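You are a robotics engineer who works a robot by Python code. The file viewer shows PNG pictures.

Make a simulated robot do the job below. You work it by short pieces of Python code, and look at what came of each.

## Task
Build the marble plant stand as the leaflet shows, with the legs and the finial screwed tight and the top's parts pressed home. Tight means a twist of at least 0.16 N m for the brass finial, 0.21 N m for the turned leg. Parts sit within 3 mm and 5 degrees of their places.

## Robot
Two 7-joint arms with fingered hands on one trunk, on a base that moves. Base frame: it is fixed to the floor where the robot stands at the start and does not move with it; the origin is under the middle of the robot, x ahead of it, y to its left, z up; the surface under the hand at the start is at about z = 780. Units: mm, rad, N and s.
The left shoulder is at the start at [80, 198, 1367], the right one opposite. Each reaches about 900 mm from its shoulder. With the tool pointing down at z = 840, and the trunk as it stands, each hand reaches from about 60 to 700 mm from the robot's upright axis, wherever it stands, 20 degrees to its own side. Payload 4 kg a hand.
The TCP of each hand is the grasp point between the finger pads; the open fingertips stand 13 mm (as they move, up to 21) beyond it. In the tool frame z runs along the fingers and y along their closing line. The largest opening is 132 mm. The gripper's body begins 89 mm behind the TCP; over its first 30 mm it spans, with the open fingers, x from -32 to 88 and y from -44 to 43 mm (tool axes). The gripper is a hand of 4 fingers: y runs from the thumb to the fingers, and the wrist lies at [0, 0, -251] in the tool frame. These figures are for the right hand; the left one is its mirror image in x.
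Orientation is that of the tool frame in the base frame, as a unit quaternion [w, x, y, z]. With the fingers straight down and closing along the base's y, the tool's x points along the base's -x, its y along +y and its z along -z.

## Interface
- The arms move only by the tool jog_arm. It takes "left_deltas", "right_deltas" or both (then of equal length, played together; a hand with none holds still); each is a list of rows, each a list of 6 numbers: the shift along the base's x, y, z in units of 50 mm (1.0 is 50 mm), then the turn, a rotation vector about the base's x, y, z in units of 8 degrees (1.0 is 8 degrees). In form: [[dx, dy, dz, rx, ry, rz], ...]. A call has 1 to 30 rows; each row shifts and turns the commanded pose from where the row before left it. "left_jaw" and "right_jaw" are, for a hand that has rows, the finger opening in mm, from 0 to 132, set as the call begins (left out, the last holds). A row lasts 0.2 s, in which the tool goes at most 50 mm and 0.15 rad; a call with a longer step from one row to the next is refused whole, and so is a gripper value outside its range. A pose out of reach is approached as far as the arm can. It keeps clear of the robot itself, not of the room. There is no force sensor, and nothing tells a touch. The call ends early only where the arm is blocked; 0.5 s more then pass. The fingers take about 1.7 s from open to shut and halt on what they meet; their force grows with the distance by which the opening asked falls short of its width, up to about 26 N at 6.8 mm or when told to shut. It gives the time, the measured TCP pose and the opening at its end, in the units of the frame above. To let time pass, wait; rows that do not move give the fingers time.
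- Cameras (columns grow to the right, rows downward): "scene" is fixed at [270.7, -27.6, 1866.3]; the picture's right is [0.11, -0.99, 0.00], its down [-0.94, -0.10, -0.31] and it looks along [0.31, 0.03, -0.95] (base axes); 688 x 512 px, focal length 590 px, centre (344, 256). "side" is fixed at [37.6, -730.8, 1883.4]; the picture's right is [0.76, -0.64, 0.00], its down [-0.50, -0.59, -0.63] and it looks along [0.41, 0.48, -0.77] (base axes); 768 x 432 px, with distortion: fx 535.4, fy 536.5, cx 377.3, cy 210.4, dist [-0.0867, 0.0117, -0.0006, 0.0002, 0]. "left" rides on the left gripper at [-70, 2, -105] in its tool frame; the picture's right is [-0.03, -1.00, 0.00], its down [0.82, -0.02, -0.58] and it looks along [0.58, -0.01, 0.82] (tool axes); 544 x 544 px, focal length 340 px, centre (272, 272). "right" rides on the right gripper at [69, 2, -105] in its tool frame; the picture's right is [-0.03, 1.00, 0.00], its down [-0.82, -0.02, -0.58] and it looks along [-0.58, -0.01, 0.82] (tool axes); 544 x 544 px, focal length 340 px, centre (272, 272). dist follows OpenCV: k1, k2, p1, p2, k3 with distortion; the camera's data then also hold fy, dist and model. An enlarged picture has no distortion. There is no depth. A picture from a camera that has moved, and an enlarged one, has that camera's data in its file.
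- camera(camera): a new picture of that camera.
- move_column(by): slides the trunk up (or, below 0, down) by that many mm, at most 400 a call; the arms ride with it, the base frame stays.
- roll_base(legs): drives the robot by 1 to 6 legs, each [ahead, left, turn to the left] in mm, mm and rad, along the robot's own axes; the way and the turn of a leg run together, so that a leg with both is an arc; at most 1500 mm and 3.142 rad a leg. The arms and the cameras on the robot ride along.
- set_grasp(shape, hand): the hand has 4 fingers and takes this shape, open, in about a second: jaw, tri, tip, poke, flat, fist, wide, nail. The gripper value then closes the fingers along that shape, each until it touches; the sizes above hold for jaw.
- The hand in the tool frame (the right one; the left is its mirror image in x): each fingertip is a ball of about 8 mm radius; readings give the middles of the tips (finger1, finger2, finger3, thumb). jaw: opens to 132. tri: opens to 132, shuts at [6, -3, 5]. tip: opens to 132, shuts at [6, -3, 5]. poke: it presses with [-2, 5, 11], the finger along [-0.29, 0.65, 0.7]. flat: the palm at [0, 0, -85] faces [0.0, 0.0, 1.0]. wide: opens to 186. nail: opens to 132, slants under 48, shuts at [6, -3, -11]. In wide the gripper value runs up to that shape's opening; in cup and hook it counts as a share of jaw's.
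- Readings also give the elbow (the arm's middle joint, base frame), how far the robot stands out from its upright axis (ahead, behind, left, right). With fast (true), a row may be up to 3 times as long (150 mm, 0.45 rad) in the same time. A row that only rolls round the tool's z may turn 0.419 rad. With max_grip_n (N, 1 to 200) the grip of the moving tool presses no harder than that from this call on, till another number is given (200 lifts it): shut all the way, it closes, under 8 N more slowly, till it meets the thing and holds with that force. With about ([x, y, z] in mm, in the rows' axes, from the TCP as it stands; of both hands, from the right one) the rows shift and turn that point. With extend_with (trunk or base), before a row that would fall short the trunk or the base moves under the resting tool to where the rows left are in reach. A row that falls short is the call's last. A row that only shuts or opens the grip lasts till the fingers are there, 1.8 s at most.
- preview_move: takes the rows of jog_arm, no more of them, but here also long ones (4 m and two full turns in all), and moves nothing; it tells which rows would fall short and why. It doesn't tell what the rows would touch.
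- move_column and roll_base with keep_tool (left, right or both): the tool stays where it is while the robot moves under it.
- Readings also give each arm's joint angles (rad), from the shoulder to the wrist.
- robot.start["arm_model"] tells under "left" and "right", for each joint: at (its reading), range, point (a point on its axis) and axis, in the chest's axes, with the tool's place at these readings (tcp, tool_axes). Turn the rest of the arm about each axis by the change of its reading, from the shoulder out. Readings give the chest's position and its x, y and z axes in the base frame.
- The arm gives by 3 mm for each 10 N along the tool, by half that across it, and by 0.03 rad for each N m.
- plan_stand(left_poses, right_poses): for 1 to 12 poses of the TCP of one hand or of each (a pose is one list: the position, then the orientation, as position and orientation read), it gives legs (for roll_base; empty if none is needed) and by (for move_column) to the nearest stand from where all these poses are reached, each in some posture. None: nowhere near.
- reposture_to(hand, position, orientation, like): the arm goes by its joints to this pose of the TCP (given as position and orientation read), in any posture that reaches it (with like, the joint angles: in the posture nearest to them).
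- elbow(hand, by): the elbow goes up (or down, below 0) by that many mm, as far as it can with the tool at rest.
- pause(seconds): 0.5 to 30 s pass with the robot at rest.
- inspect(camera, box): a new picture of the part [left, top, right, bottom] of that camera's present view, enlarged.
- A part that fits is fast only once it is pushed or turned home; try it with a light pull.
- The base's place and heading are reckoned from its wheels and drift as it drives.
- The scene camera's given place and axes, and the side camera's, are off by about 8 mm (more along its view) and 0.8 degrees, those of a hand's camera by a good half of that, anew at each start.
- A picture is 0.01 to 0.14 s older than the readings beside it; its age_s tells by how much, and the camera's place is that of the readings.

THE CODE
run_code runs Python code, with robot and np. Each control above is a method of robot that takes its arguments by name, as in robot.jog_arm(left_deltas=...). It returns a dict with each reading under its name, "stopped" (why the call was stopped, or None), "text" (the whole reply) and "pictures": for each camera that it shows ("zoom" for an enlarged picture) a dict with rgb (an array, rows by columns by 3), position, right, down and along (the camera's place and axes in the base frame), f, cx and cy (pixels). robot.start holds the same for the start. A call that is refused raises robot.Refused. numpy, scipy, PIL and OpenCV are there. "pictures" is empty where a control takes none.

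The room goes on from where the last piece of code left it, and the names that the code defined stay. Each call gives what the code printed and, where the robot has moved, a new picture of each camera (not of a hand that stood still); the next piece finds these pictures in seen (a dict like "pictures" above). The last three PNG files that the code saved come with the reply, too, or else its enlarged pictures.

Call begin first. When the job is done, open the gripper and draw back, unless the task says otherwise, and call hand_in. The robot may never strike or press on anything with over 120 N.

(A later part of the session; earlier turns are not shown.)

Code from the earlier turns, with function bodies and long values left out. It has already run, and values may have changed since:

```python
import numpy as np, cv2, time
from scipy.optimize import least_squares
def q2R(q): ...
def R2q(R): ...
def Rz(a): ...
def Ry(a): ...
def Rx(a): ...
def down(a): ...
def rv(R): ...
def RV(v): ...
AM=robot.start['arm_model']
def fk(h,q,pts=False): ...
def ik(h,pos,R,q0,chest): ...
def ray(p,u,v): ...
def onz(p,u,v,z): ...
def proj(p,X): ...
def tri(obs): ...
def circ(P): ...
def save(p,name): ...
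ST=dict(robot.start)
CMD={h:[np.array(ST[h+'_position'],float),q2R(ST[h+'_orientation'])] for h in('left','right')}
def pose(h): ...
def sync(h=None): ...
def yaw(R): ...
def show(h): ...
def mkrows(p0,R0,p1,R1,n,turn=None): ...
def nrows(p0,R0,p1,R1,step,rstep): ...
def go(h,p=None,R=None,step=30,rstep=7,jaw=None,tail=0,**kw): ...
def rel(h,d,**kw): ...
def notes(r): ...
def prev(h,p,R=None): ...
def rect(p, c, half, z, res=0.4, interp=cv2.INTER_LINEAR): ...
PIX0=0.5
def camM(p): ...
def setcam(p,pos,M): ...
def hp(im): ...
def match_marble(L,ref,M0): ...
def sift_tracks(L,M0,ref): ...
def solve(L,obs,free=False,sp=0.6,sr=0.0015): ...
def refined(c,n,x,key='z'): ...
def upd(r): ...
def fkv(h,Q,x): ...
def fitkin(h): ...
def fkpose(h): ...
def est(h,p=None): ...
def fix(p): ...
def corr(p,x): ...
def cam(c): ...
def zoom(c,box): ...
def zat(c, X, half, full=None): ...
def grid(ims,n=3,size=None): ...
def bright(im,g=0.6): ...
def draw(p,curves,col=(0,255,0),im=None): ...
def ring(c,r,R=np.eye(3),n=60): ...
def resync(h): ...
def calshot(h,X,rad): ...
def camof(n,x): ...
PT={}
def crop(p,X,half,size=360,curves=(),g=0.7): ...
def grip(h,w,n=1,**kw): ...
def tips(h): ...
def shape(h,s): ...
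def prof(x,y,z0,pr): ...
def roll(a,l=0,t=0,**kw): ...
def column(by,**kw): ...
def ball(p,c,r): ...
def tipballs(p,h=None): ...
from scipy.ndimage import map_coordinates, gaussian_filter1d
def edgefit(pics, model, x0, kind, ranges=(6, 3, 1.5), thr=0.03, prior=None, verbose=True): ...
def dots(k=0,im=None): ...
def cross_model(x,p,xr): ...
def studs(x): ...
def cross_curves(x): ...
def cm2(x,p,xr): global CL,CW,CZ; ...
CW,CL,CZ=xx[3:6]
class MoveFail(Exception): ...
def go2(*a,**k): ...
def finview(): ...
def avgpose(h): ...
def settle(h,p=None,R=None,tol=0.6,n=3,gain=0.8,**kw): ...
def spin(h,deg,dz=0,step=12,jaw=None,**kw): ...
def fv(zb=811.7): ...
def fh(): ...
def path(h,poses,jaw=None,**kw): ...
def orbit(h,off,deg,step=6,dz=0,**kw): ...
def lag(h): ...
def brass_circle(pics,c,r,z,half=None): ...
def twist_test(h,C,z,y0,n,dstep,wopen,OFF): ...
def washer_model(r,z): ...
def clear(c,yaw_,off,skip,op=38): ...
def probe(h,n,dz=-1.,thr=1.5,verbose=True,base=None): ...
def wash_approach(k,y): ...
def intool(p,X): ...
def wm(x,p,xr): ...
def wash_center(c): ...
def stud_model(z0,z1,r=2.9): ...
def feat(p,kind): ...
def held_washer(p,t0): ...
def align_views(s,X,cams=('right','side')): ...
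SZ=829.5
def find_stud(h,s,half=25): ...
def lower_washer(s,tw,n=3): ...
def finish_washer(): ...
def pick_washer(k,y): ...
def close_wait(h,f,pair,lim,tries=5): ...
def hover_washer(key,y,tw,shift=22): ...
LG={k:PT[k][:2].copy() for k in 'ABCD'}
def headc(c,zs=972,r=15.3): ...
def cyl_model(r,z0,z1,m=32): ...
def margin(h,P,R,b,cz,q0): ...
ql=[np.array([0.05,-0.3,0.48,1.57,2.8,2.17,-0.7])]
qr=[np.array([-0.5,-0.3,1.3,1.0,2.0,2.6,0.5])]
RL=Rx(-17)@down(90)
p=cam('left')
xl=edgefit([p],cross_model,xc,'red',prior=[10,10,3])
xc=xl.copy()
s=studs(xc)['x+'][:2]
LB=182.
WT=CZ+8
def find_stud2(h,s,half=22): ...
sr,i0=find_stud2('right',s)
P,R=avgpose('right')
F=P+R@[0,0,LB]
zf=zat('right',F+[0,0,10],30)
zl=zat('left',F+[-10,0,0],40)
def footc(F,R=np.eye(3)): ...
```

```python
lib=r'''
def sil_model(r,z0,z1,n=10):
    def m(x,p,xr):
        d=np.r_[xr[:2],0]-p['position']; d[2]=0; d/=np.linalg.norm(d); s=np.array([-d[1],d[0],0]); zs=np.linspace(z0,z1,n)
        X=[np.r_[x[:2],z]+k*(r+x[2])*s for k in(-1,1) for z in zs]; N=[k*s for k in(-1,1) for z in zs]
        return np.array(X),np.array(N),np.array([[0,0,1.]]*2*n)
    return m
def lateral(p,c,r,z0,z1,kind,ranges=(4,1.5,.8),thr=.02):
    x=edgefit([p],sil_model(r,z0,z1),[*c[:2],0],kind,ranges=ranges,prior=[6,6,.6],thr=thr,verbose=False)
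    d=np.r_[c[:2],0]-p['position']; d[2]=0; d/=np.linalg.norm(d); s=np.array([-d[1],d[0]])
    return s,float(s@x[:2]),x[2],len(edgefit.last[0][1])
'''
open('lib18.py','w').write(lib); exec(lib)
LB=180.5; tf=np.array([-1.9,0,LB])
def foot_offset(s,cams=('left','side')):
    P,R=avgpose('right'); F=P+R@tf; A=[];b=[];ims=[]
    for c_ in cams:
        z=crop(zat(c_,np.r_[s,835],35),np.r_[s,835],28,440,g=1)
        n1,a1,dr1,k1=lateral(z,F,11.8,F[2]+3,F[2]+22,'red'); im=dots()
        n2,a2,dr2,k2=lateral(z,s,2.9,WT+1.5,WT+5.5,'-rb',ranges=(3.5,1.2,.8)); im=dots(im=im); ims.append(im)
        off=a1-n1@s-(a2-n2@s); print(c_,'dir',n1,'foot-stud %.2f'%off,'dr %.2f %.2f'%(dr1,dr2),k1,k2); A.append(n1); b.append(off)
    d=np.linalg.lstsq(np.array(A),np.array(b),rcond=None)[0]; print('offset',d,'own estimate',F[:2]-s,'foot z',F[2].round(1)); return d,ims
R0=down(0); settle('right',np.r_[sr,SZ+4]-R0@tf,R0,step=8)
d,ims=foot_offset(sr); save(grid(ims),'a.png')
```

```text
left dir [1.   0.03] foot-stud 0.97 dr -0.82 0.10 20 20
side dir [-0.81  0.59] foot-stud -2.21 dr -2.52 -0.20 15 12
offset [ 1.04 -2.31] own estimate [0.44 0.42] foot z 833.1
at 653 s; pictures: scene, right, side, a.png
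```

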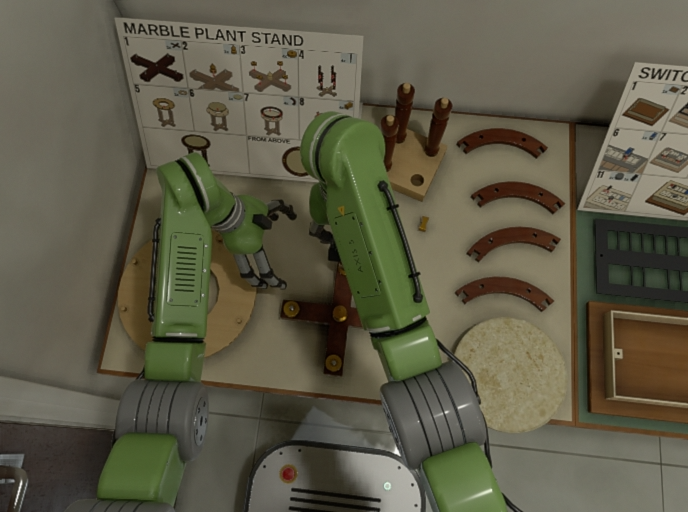

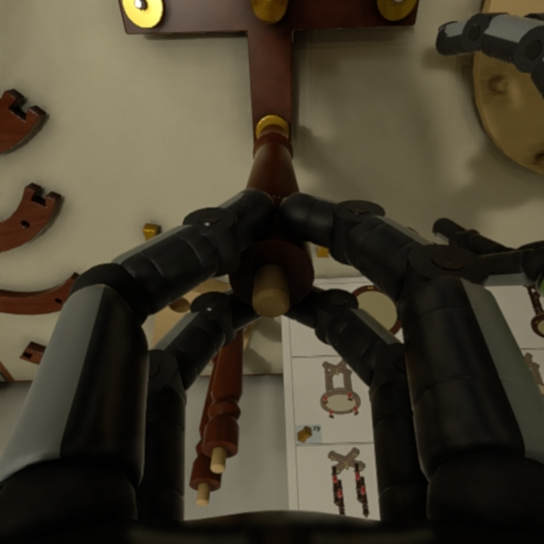

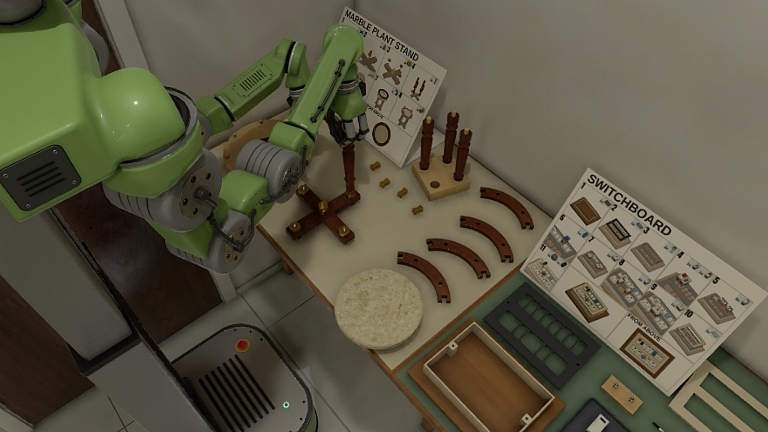

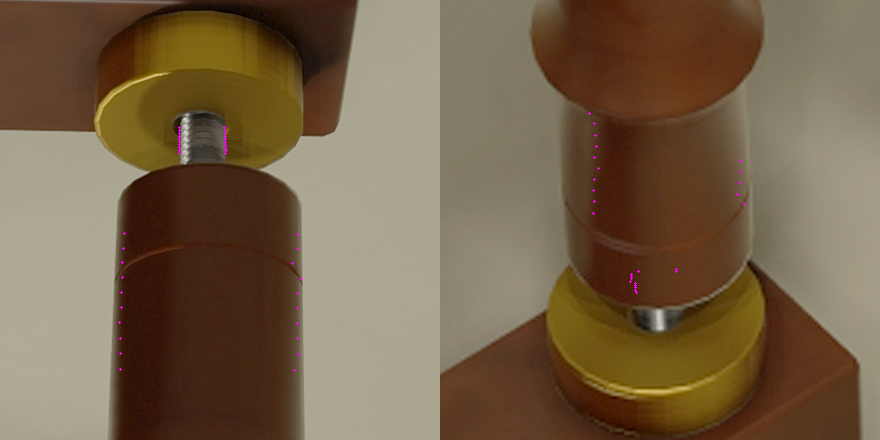

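```python
rel('right',[-0.8,-0.6,0])
def lv(s,c_='left',size=440): return crop(zat(c_,np.r_[s,830],35),np.r_[s,830],26,size,g=.8)
for i in range(10):
    rel('right',[0,0,-1]); l=lag('right'); print(round(CMD['right'][0][2]-LB,1),l,ST['right_width'])
    if l[2]>1.8: break
save(grid([lv(sr),lv(sr,'side')]),'a.png')
```

```text
832.5 [-0.02 -0.02 -1.4   0.07 -0.1   0.03] 5.6
831.5 [ 0.73  1.5  -0.45  0.1  -0.12 -0.  ] 5.6
830.5 [ 0.73  0.4  -0.14  0.1  -0.08 -0.05] 5.6
829.5 [ 0.89  0.4   0.94  0.11 -0.08 -0.06] 5.6
828.5 [ 0.35  0.29  0.41  0.08 -0.07 -0.07] 5.6
827.5 [ 0.92  0.27 -0.33  0.07 -0.01  0.03] 5.6
826.5 [ 0.61  0.87  0.28  0.05 -0.1   0.01] 5.6
825.5 [ 0.68  0.75  0.24  0.13 -0.11  0.07] 5.6
824.5 [ 0.63  1.3   0.38  0.13 -0.14  0.08] 5.8
823.5 [ 1.2   1.58  0.98  0.06 -0.2   0.01] 5.8
at 659 s; pictures: scene, right, side, a.png
```

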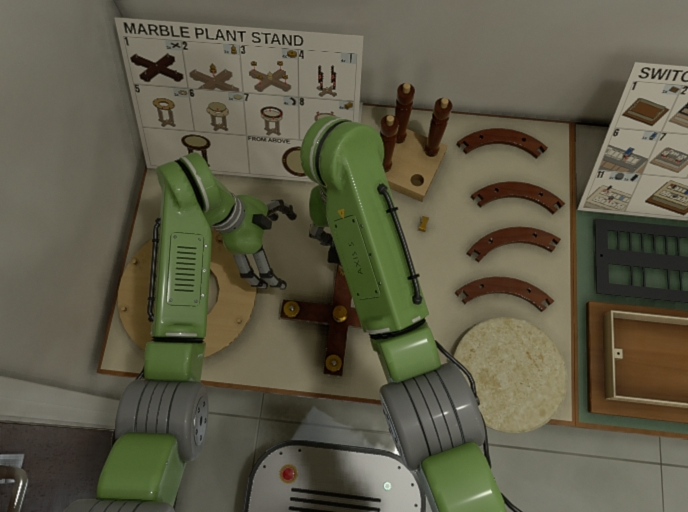

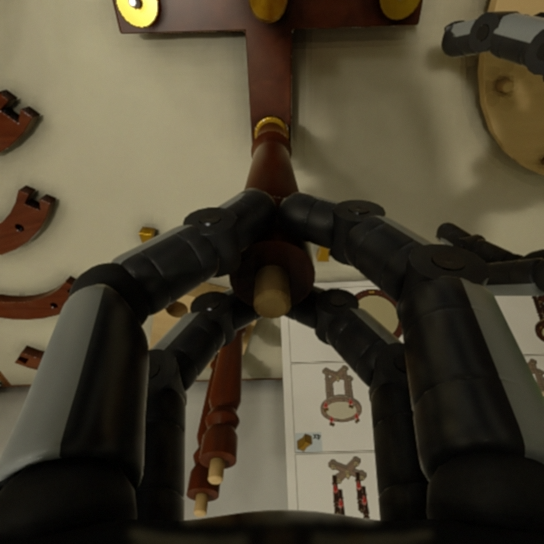

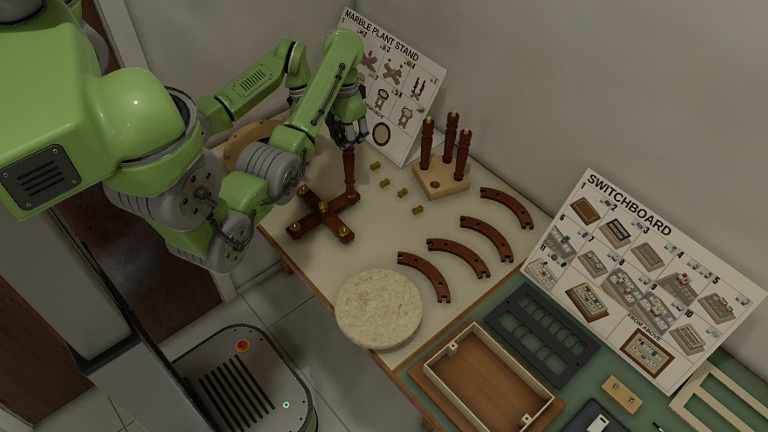

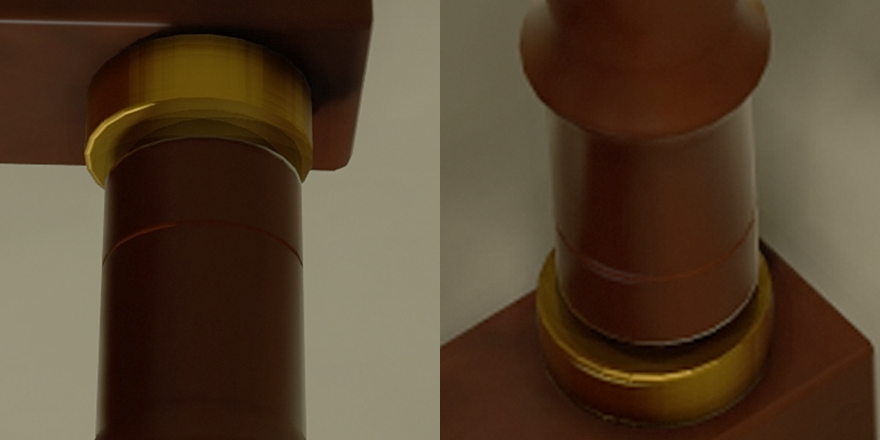

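```python
def gap(p,s):
    # near edges of washer top and of the foot, along the picture column through the axis
    d=p['position']-np.r_[s,WT]; hd=np.r_[d[:2]/np.linalg.norm(d[:2]),0]
    zs=np.arange(-3,9,.05); uv=proj(p,np.array([np.r_[s,WT+z]+11.8*hd for z in zs]))-PIX0
    im=cv2.GaussianBlur(p['rgb'].astype(np.float32),(0,0),1); G=np.mean([map_coordinates(im[...,1],[uv[:,1],uv[:,0]+k],order=1) for k in(-6,-3,0,3,6)],0)
    return zs,G
go('right',np.r_[sr+[-0.3,-0.5],CMD['right'][0][2]+1.5],None)
spin('right',210,step=15); rel('right',[0,0,-2]); print(lag('right'),ST['right_joint angles'])
ims=[lv(sr)]
spin('right',-160,-0.5); print(lag('right')); spin('right',-155,-0.5); print(lag('right'),ST['right_joint angles'],tips('right').tolist())
ims.append(lv(sr)); ims.append(lv(sr,'side'))
save(grid(ims),'a.png')
```

```text
[-0.18  0.63  2.25 -0.13 -0.53 -0.28] [-0.447, 0.166, 1.353, 0.257, 2.353, 2.206, -2.428]
[ 0.52  3.98  4.13  0.14 -0.02  0.38]
[ 1.59  2.01  2.76  0.42 -0.16  0.08] [-0.442, 0.34, 0.625, 1.058, 1.993, 2.705, 2.69] [[18.6, 8.2, 5.0], [-18.5, -0.8, 0.3], [-18.0, -9.9, 5.3], [21.2, -2.1, 1.9]]
at 670 s; pictures: scene, right, side, a.png
```

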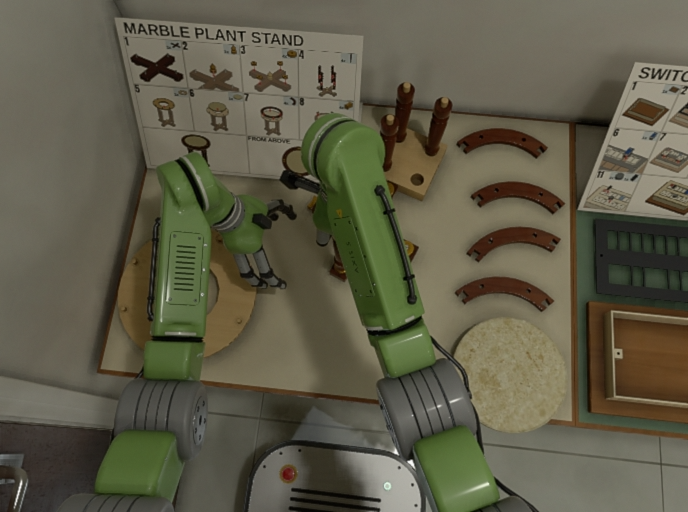

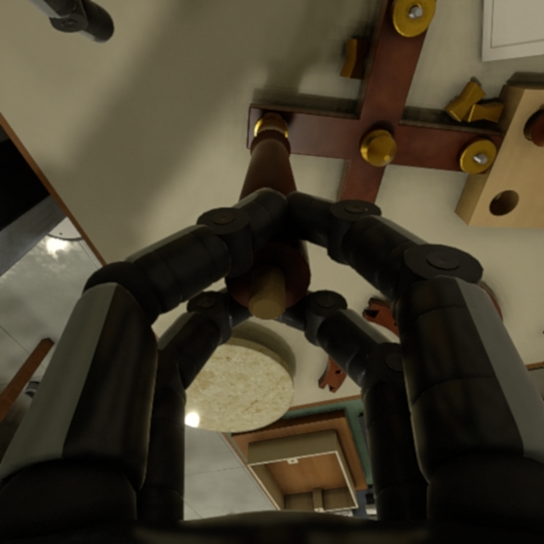

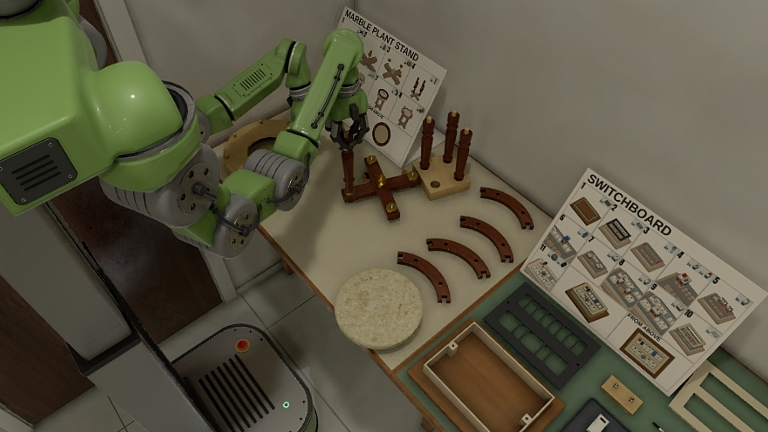

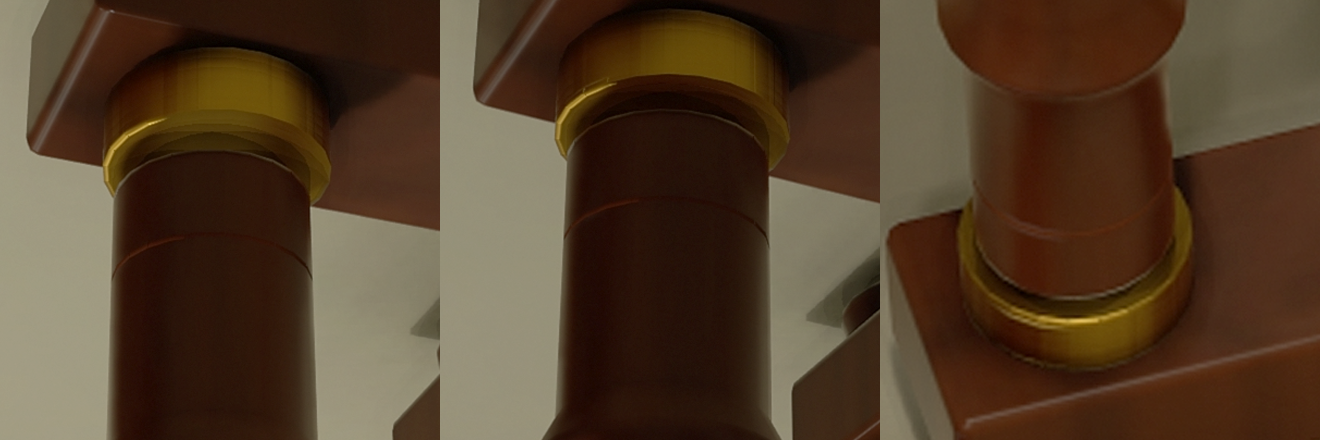

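```python
a=zat('side',[700,-40,800],130); b=zat('right',[700,-30,795],110); c_=zat('scene',[720,-50,800],150)
rk=[[PT['rack_top']],[PT['rack_bot']]]+[[PT[k]+[0,0,2]] for k in 'ACD']
save(draw(a,rk,im=bright(a)),'a.png'); save(grid([bright(b),draw(c_,rk,im=bright(c_))]),'b.png')
pr=cam('right'); show('right')
for u,v in((378,147),(414,14),(480,158)): print(onz(pr,u,v,830))
```

```text
right pos [ 588.1   19.2 1004.8] yaw -105.0 zax [0.004, 0.008, -1.0] err [1.66 1.97 2.3 ] rot err(deg) [ 0.46 -0.22  0.05] w 0.8 q [-0.442, 0.34, 0.625, 1.058, 1.993, 2.705, 2.69]
[667.41  -9.38 830.  ]
[699.86  69.48 830.  ]
[746.23 -42.28 830.  ]
at 670 s; pictures: a.png, b.png
```

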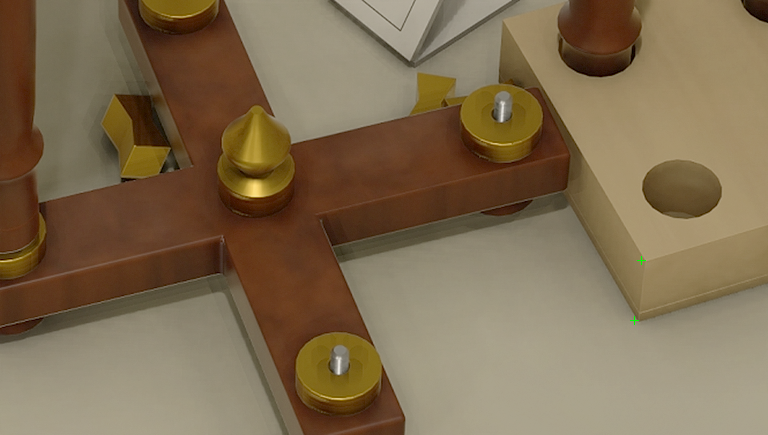

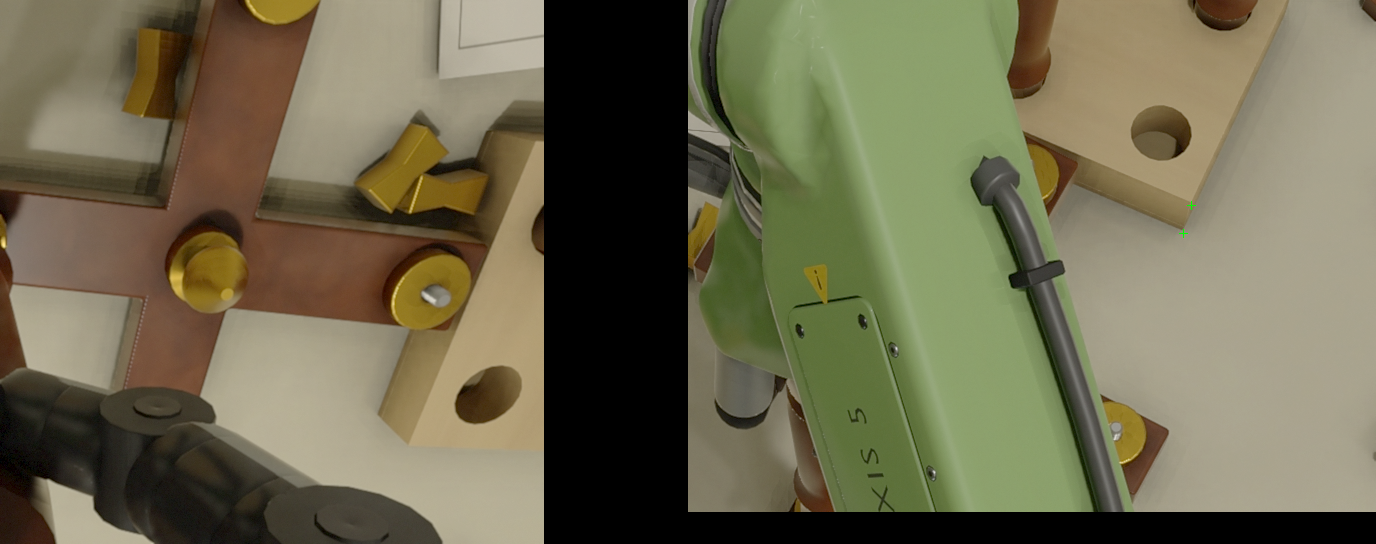

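```python
grip('right',34,n=2,max_grip_n=200); rel('right',[0,0,55],step=10)
go('left',[520,230,960],down(120)); go('left',[450,270,990],down(180))
go('right',[560,-120,1070],down(0),jaw=58)
pr=cam('right'); x0=np.array([667.,-9,-21.5]); xr_=edgefit([pr],cross_model,x0,'red',prior=[10,10,5])
c_=zat('scene',[690,0,795],130); xs_=edgefit([c_],cross_model,xr_,'red',prior=[10,10,5])
save(grid([draw(pr,cross_curves(xr_),im=bright(pr)),draw(c_,cross_curves(xs_),im=bright(c_))]),'a.png')
```

```text
fit [667.92  -9.15 -22.64] n [42] of 76 med 0.30 inl 0.69
fit [669.06  -9.56 -23.1 ] n [60] of 76 med 0.11 inl 0.73
at 681 s; pictures: scene, right, left, side, a.png
```

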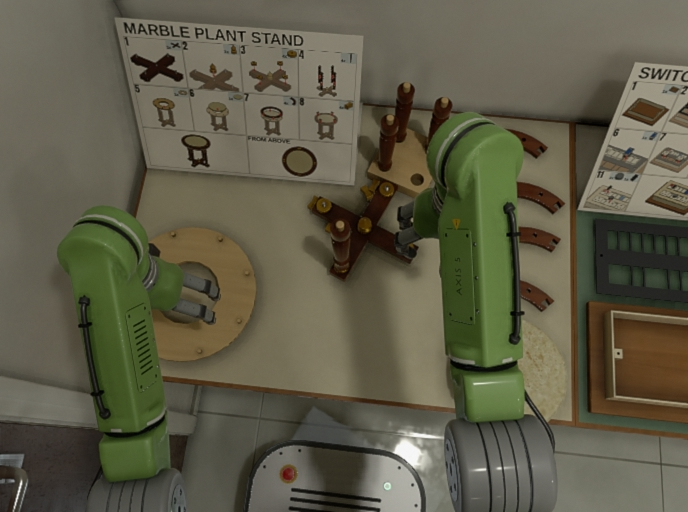

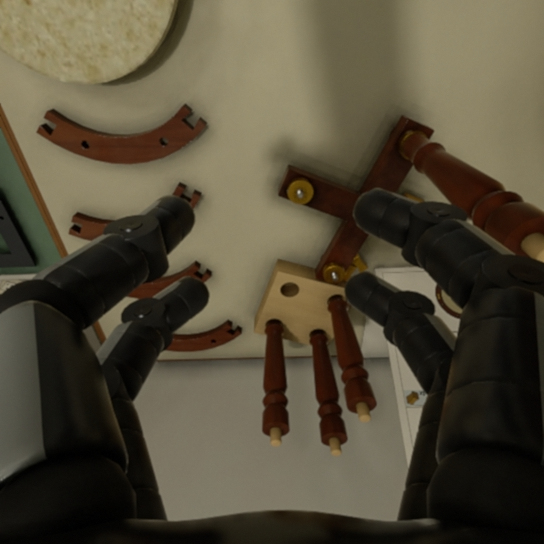

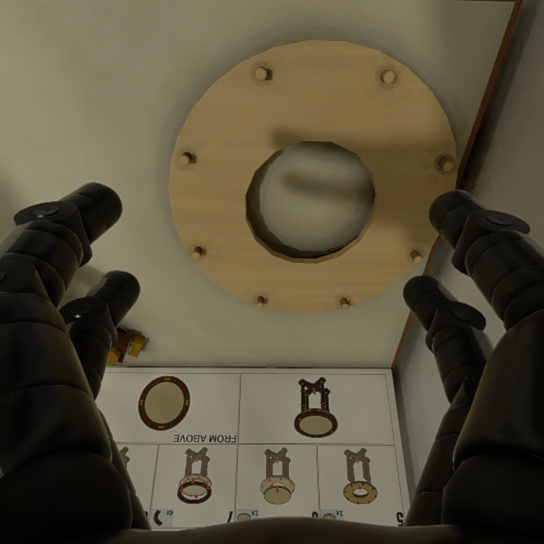

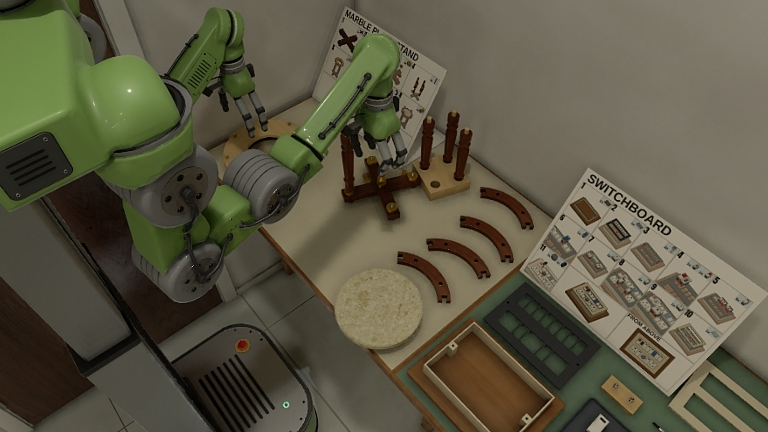

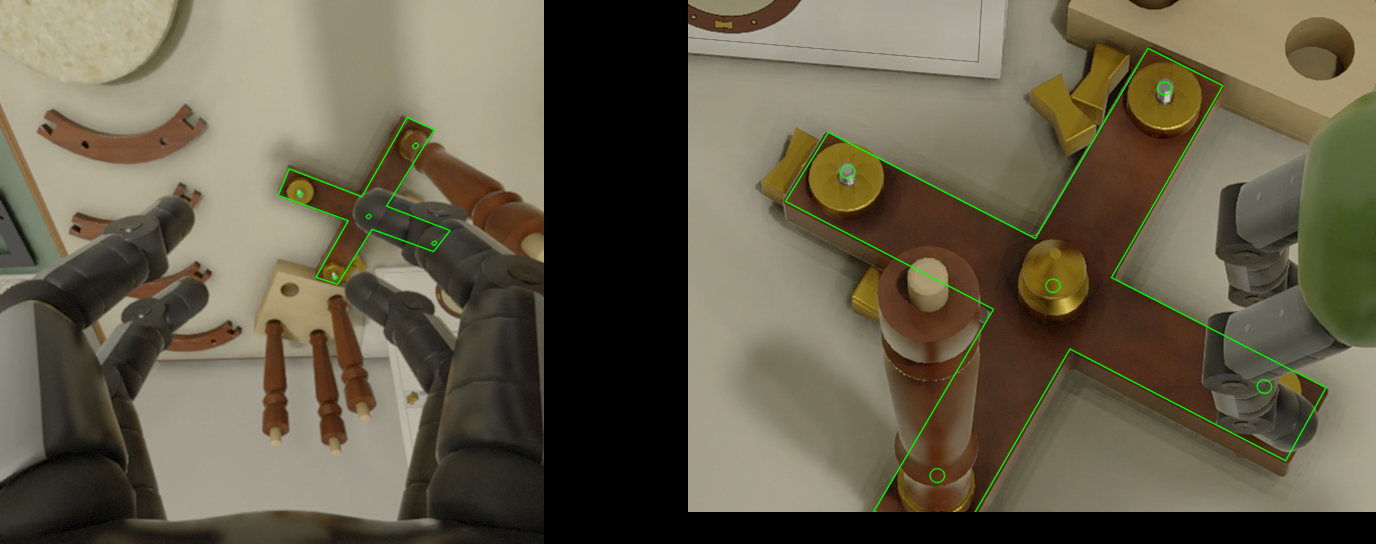

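```python
xq=xr_.copy(); column(-35)
ang=xq[2]-90; u=np.array([np.cos(np.radians(ang)),np.sin(np.radians(ang))]); G=xq[:2]+60*u; Y=ang+180
go('right',[625,-130,1000],down(30)); go('right',[*(G+15*u),900],down(Y)); settle('right',[*G,860],down(Y)); show('right')
pr=cam('right'); xq=edgefit([pr],cross_model,xq,'red',prior=[5,5,3]); ang=xq[2]-90; u=np.array([np.cos(np.radians(ang)),np.sin(np.radians(ang))]); G=xq[:2]+60*u; Y=ang+180
settle('right',[*G,806],down(Y),step=10); show('right')
def carry_poses(c0,a0,c1,a1,z,n):
    o=[]
    for k in range(1,n+1):
        c=np.array(c0)+(np.array(c1)-c0)*k/n; a=a0+(a1-a0)*k/n
        o.append((np.r_[c+60*np.array([np.cos(np.radians(a)),np.sin(np.radians(a))]),z],down(a+180)))
    return o
PP=carry_poses(xq[:2],ang,xq[:2],ang,836,1)+carry_poses(xq[:2],ang,[520,10],ang,836,4)+carry_poses([520,10],ang,[499,18],-270,836,22)
def prevpath(h,poses):
    p0,R0=CMD[h]; rows=[]
    for p,R in poses: rows.append([float(a) for a in np.r_[(np.array(p)-p0)/50,np.degrees(rv(R@R0.T))/8]]); p0,R0=np.array(p,float),R
    return robot.preview_move(**{h+'_deltas':rows})['text'].split('\n')[0]
print(prevpath('right',PP))
```

```text
chest [49.0, -0.1, 1357.4] []
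right pos [644.9 -63.9 859.8] yaw 67.4 zax [0.001, -0.002, -1.0] err [ 0.07  0.63 -0.2 ] rot err(deg) [-0.1  -0.06  0.05] w 57.2 q [-0.255, 0.379, 0.733, 0.422, 2.553, 1.854, 0.061]
fit [669.03  -9.33 -22.87] n [85] of 114 med 0.24 inl 0.70
right pos [646.1 -64.1 806. ] yaw 67.2 zax [-0.006, 0.006, -1.0] err [0.39 0.51 0.  ] rot err(deg) [0.32 0.35 0.03] w 57.2 q [-0.251, 0.503, 0.496, 0.387, 2.649, 1.66, 0.143]
every row is in reach
at 692 s; pictures: scene, right, left, side
```

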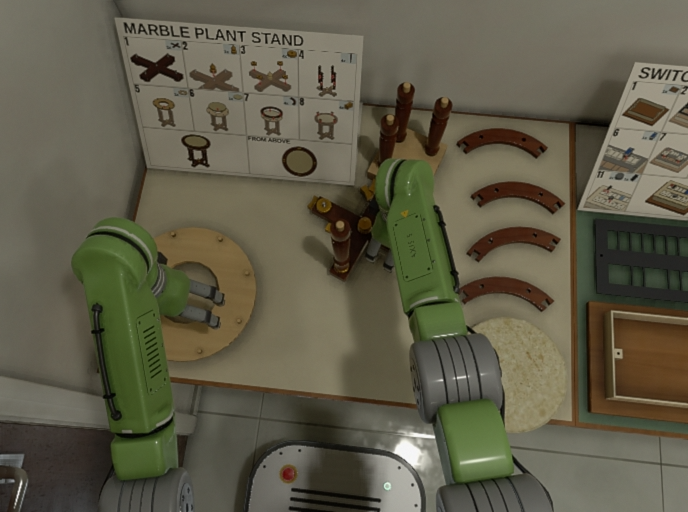

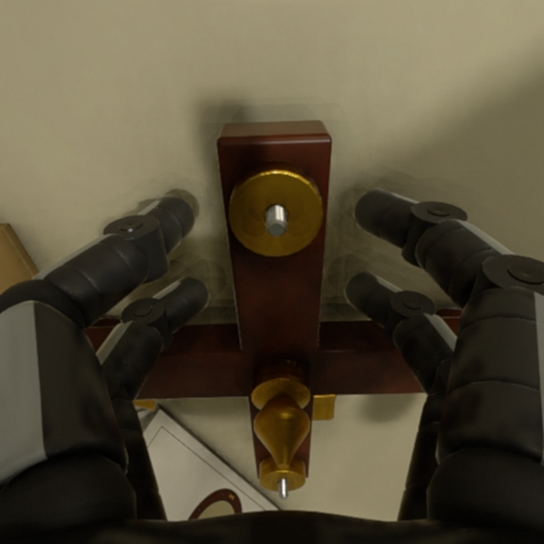

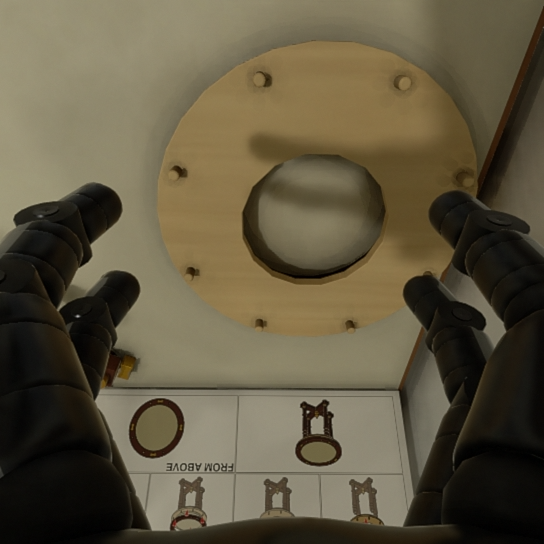

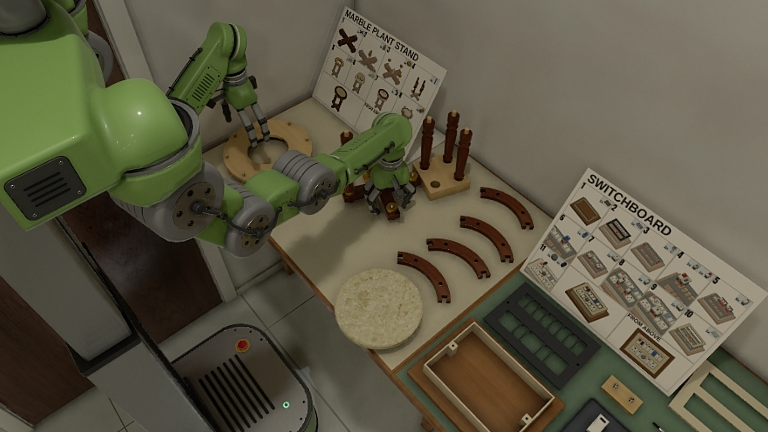

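```python
grip('right',0,n=5,max_grip_n=200); print(ST['right_width'],tips('right').tolist(),lag('right'))
rel('right',[-2.5,0.6,1],step=1.5); rel('right',[-1,0,8],step=3); i0=zat('side',[668,-9,850],150)
rel('right',[0,0,21],step=5); print(ST['right_width'],tips('right').tolist(),lag('right'))
pr=cam('right'); save(grid([bright(i0)]),'a.png')
```

```text
29.0 [[17.6, 21.8, 3.2], [-17.3, 22.5, 5.3], [-17.7, -21.0, 5.1], [17.5, -20.6, 5.1]] [ 0.17 -0.03 -0.19  0.18  0.15  0.29]
29.2 [[18.1, 22.2, 4.1], [-17.3, 22.5, 5.3], [-17.7, -21.0, 5.1], [17.5, -20.6, 5.1]] [1.62 1.16 1.69 0.05 0.04 0.25]
at 697 s; pictures: scene, right, side, a.png
```

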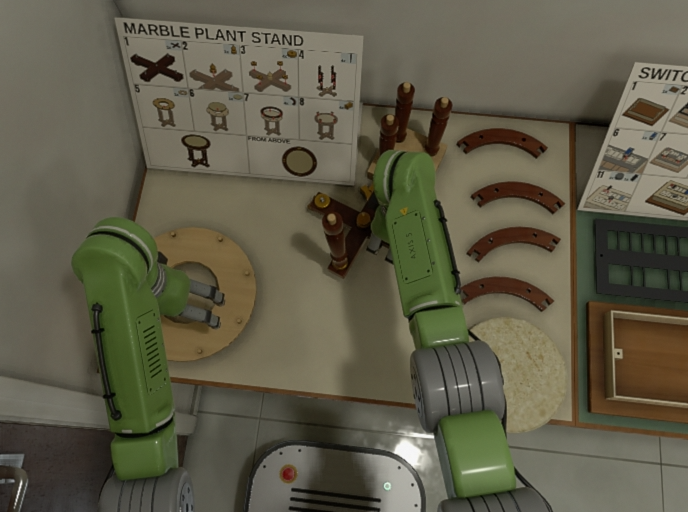

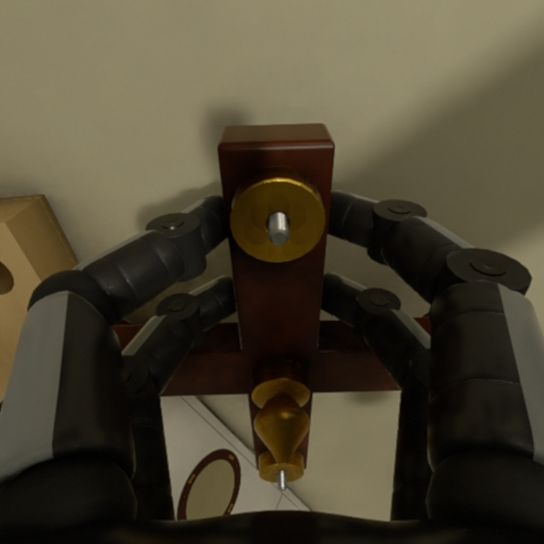

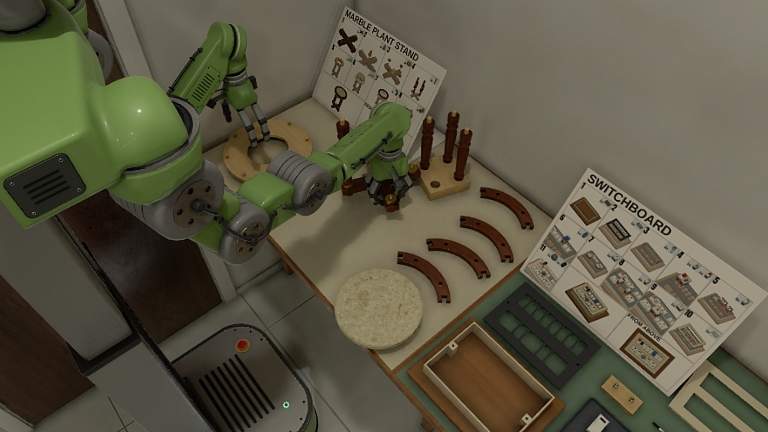

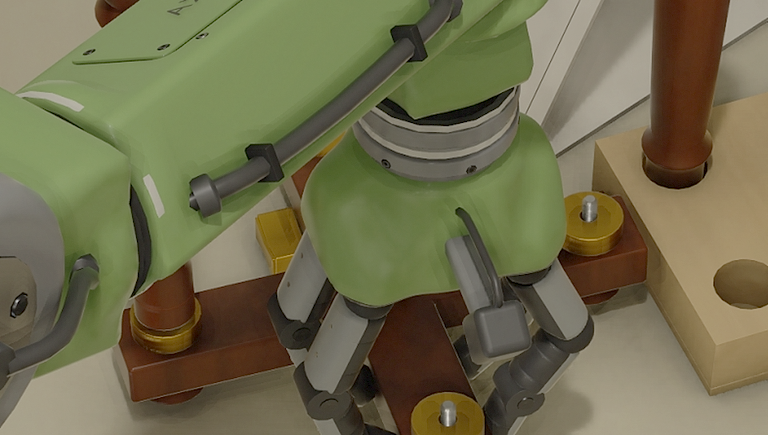

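```python
rel('right',[0,0,10],step=5); cq=CMD['right'][0][:2]-60*u
path('right',carry_poses(cq,ang,[520,10],ang,846,10))
i0=cam('right')
path('right',carry_poses([520,10],ang,[499,18],-270,846,28)); show('right')
i1=cam('right')
go('right',np.r_[CMD['right'][0][:2],812],None,step=5); probe('right',8,thr=1.2)
save(grid([i0,i1,cam('right')],3,400),'a.png')
```

```text
right pos [501.   78.4 846.2] yaw -89.7 zax [0.003, -0.003, -1.0] err [2.  0.4 0.2] rot err(deg) [-0.16 -0.16  0.32] w 29.1 q [-0.642, 0.119, 0.581, 1.047, 2.382, 2.166, 3.019]
['right hand out of reach, approached as far as the arm can: row 6 (row 6: joint 7 at its end (1 is at the shoulder); short by 4.0 mm and 0.0 rad)']
Traceback (most recent call last):
  File "code82", line 7, in <module>
    go('right',np.r_[CMD['right'][0][:2],812],None,step=5); probe('right',8,thr=1.2)
    ~~^^^^^^^^^^^^^^^^^^^^^^^^^^^^^^^^^^^^^^^^^^^^^^^^^^^^
MoveFail
at 709 s; pictures: scene, right, side
```

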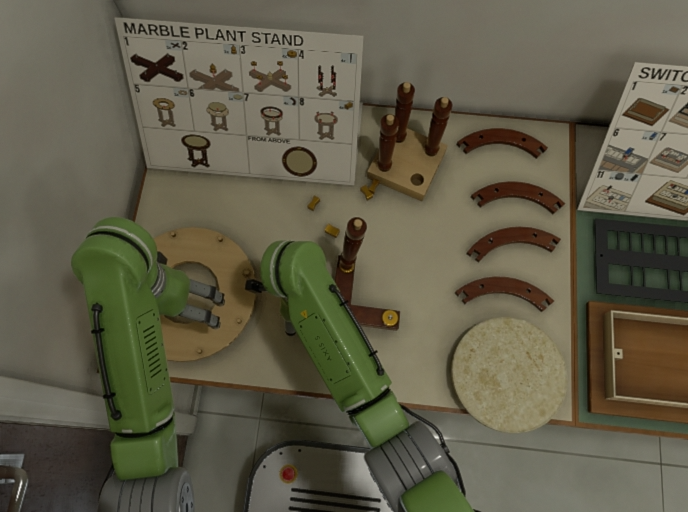

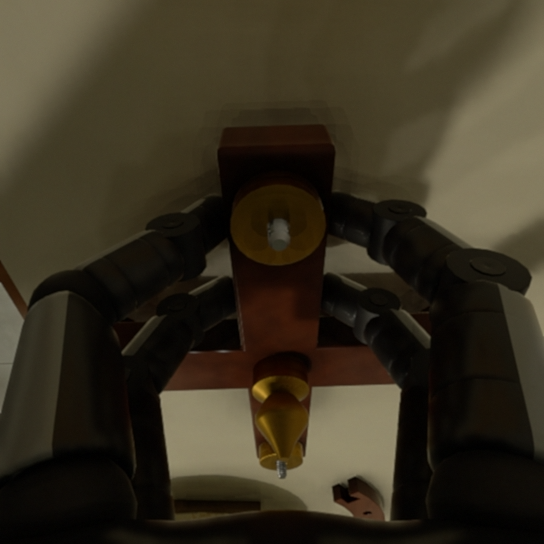

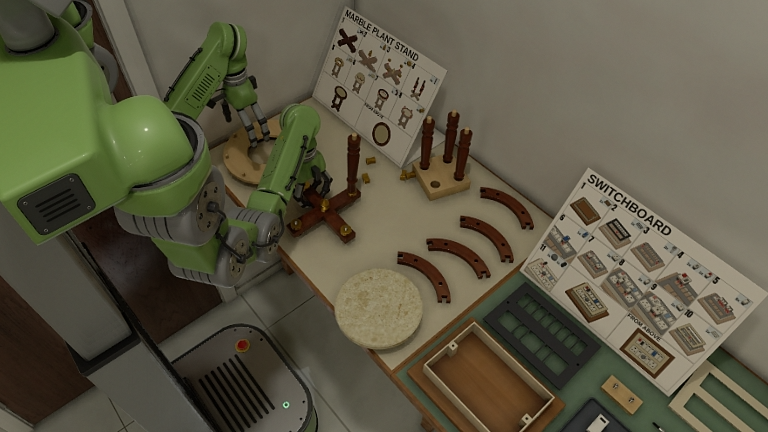

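```python
show('right'); z0=CMD['right'][0][2]
go('right',np.r_[CMD['right'][0][:2]+[-2.5,0],z0],down(-86.5),rstep=1.5)
go('right',np.r_[CMD['right'][0][:2],809],None,step=4); probe('right',7,thr=1.2)
grip('right',58,n=2); rel('right',[0,0,50],step=10); pr=cam('right'); xc=edgefit([pr],cross_model,[499,18,3],'red',ranges=(10,5,2),prior=[10,10,5])
save(draw(pr,cross_curves(xc),im=bright(pr)),'a.png')
```

```text
right pos [497.9  79.1 819.8] yaw -89.6 zax [0.003, 0.0, -1.0] err [-0.72  0.74  0.21] rot err(deg) [ 0.03  0.03 -0.02] w 28.9 q [-0.644, 0.169, 0.443, 1.145, 2.372, 2.183, 3.009]
probe cmd z 807.0 [1.6 1.4]
fit [501.23  20.23   2.84] n [81] of 114 med 0.24 inl 0.70
at 715 s; pictures: scene, right, side, a.png
```

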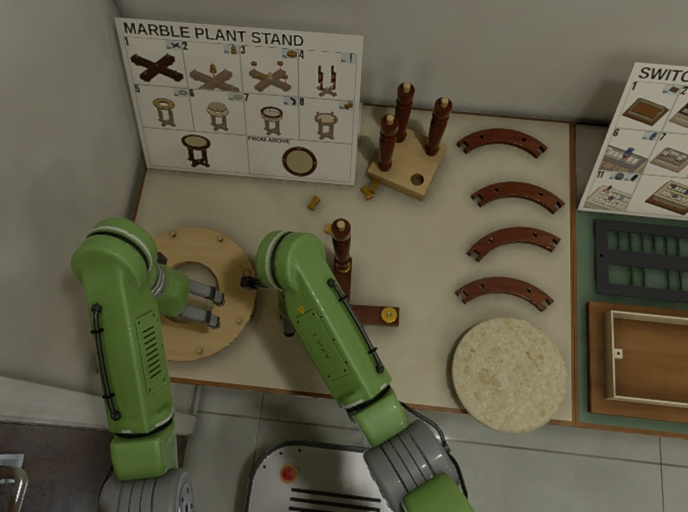

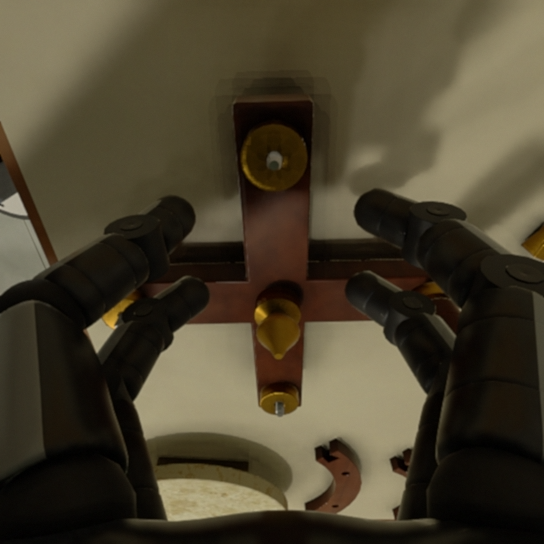

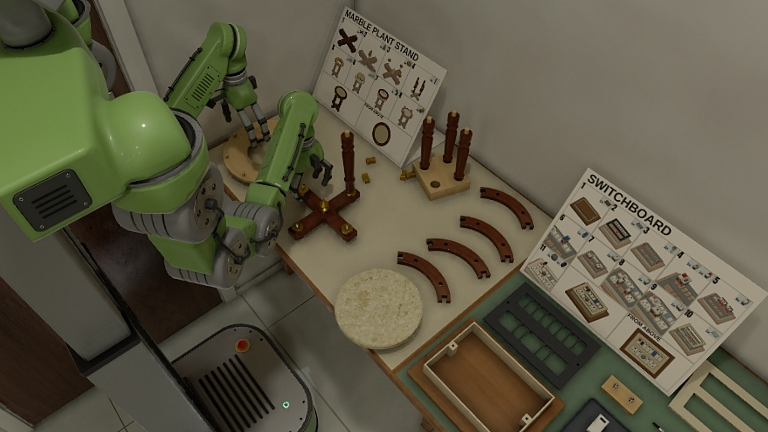

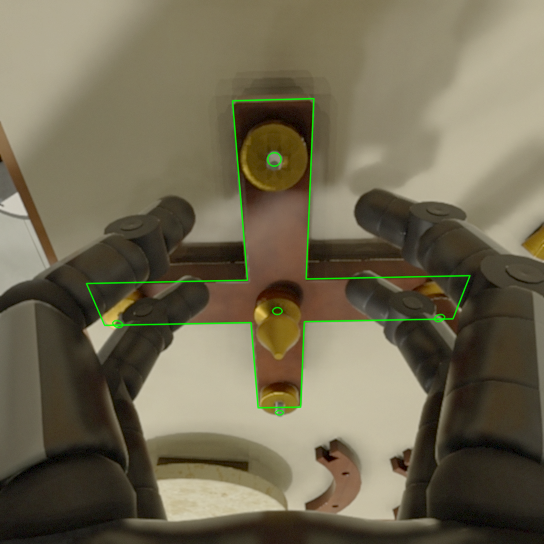

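```python
lib=r'''
OBS={}
IGN=set()
def hand_spheres(h,P,R,w):
    sx=1 if h=='right' else -1; S=[]
    for x in(-18,18):
        for s in(-1,1):
            S+=[(x,s*(w/2+8),5,9),(x,s*min(w/2+22,76),-15,11),(x,s*min(42+w/4,72),-45,13),(x,s*(38+w/8),-70,13)]
    S+=[(0,0,-105,46),(0,0,-150,42),(0,0,-200,48),(0,0,-251,56),(sx*75,0,-108,24),(sx*50,0,-125,15),(-sx*38,0,-125,20)]
    S=np.array(S,float); return np.c_[S[:,:3]@R.T+P,S[:,3]]
def arm_spheres(h,q,chest):
    _,_,pts=fk(h,q,True); pts=pts+chest; S=[]
    for a,b,r0,r1 in((2,3,68,62),(3,4,62,50),(4,5,46,46)):
        for t in np.linspace(0,1,5): S.append(np.r_[pts[a]*(1-t)+pts[b]*t,r0*(1-t)+r1*t])
    return np.array(S)
def clearance(S):
    best=(1e9,None)
    for k,(x,y,r,z0,z1) in OBS.items():
        if k in IGN: continue
        dr=np.maximum(np.hypot(S[:,0]-x,S[:,1]-y)-r,0); dz=np.maximum(np.maximum(z0-S[:,2],S[:,2]-z1),0); d=np.hypot(dr,dz)-S[:,3]
        if d.min()<best[0]: best=(round(float(d.min()),1),k,int(d.argmin()))
    return best
def guard(h,poses,w=None,verbose=False):
    w=max(ST[h+'_width'],w or 0); q=np.array(ST[h+'_joint angles']); ch_=np.array(ST['chest position']); best=(1e9,None)
    for P,R in poses:
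        S=hand_spheres(h,P,R,w)
        if OBS and np.linalg.norm(P-CMD[h][0])>10:
            q2,e=ik(h,P,R,q,ch_)
            if e<25: q=q2
        S=np.vstack([S,arm_spheres(h,q,ch_)]); c=clearance(S)
        if c[0]<best[0]: best=c+(P.round(),)
    if verbose: print('clearance',h,best)
    return best
_go2b=go2
def go2(T,step=30,rstep=7,jaw=None,tail=0,**kw):
    for h,t in T.items():
        p=np.array(CMD[h][0] if t[0] is None else t[0],float); R=CMD[h][1] if t[1] is None else t[1]; p0,R0=CMD[h]
        n=nrows(p0,R0,p,R,25,15); w=rv(R@R0.T)
        if np.linalg.norm(p-p0)>6 or np.linalg.norm(w)>.05:
            c=guard(h,[(p0+(p-p0)*k/n,RV(w*k/n)@R0) for k in range(1,n+1)],(jaw or {}).get(h))
            if c[0]<3: print('GUARD',h,c); raise MoveFail()
    return _go2b(T,step,rstep,jaw,tail,**kw)
'''
open('lib19.py','w').write(lib); exec(lib)
for k in 'ACD': OBS[k]=(*LG[k],15.5,780,990)
OBS['x+']=(*studs(xc)['x+'][:2],15.5,812,1028)
column(25)
go('right',np.r_[CMD['right'][0][:2],1075],None); go('right',[540,-30,1075],down(0),jaw=32)
def hold_cross():
    global xc
    RLh=Rx(-17)@down(90); RLh=Rz(xc[2])@RLh; e=Rz(xc[2])@[0,1,0]
    go('left',[480,190,930],down(125),jaw=58); settle('left',np.r_[xc[:2],875]+96*e,RLh)
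    p=cam('left'); xl=edgefit([p],cross_model,xc,'red',ranges=(8,4,1.5),prior=[10,10,3]); RLh=Rz(xl[2])@Rx(-17)@down(90); e=Rz(xl[2])@[0,1,0]
    settle('left',np.r_[xl[:2],835]+80*e,RLh,step=15); settle('left',np.r_[xl[:2],806]+80*e,RLh,step=10)
    grip('left',0,n=5,max_grip_n=200); print(ST['left_width'],tips('left').tolist(),lag('left'))
hold_cross(); show('left'); print(ST['chest position'])
```

```text
chest [49.0, 0.1, 1362.5] []
fit [500.61  21.08   2.94] n [88] of 114 med 0.39 inl 0.58
27.8 [[-18.2, 23.3, 4.8], [17.5, 22.0, 5.2], [18.8, -20.8, 5.8], [-19.1, -21.4, 5.0]] [ 0.08 -0.41 -1.16  0.26 -0.04 -0.04]
left pos [496.4 101.5 805.6] yaw 92.9 zax [0.016, -0.288, -0.958] err [-0.11  0.53 -0.4 ] rot err(deg) [ 0.25 -0.06 -0.06] w 27.8 q [-0.063, -0.202, 0.543, 1.316, 2.782, 1.977, -0.515]
[51.0, -0.8, 1366.6]
at 733 s; pictures: scene, right, left, side
```

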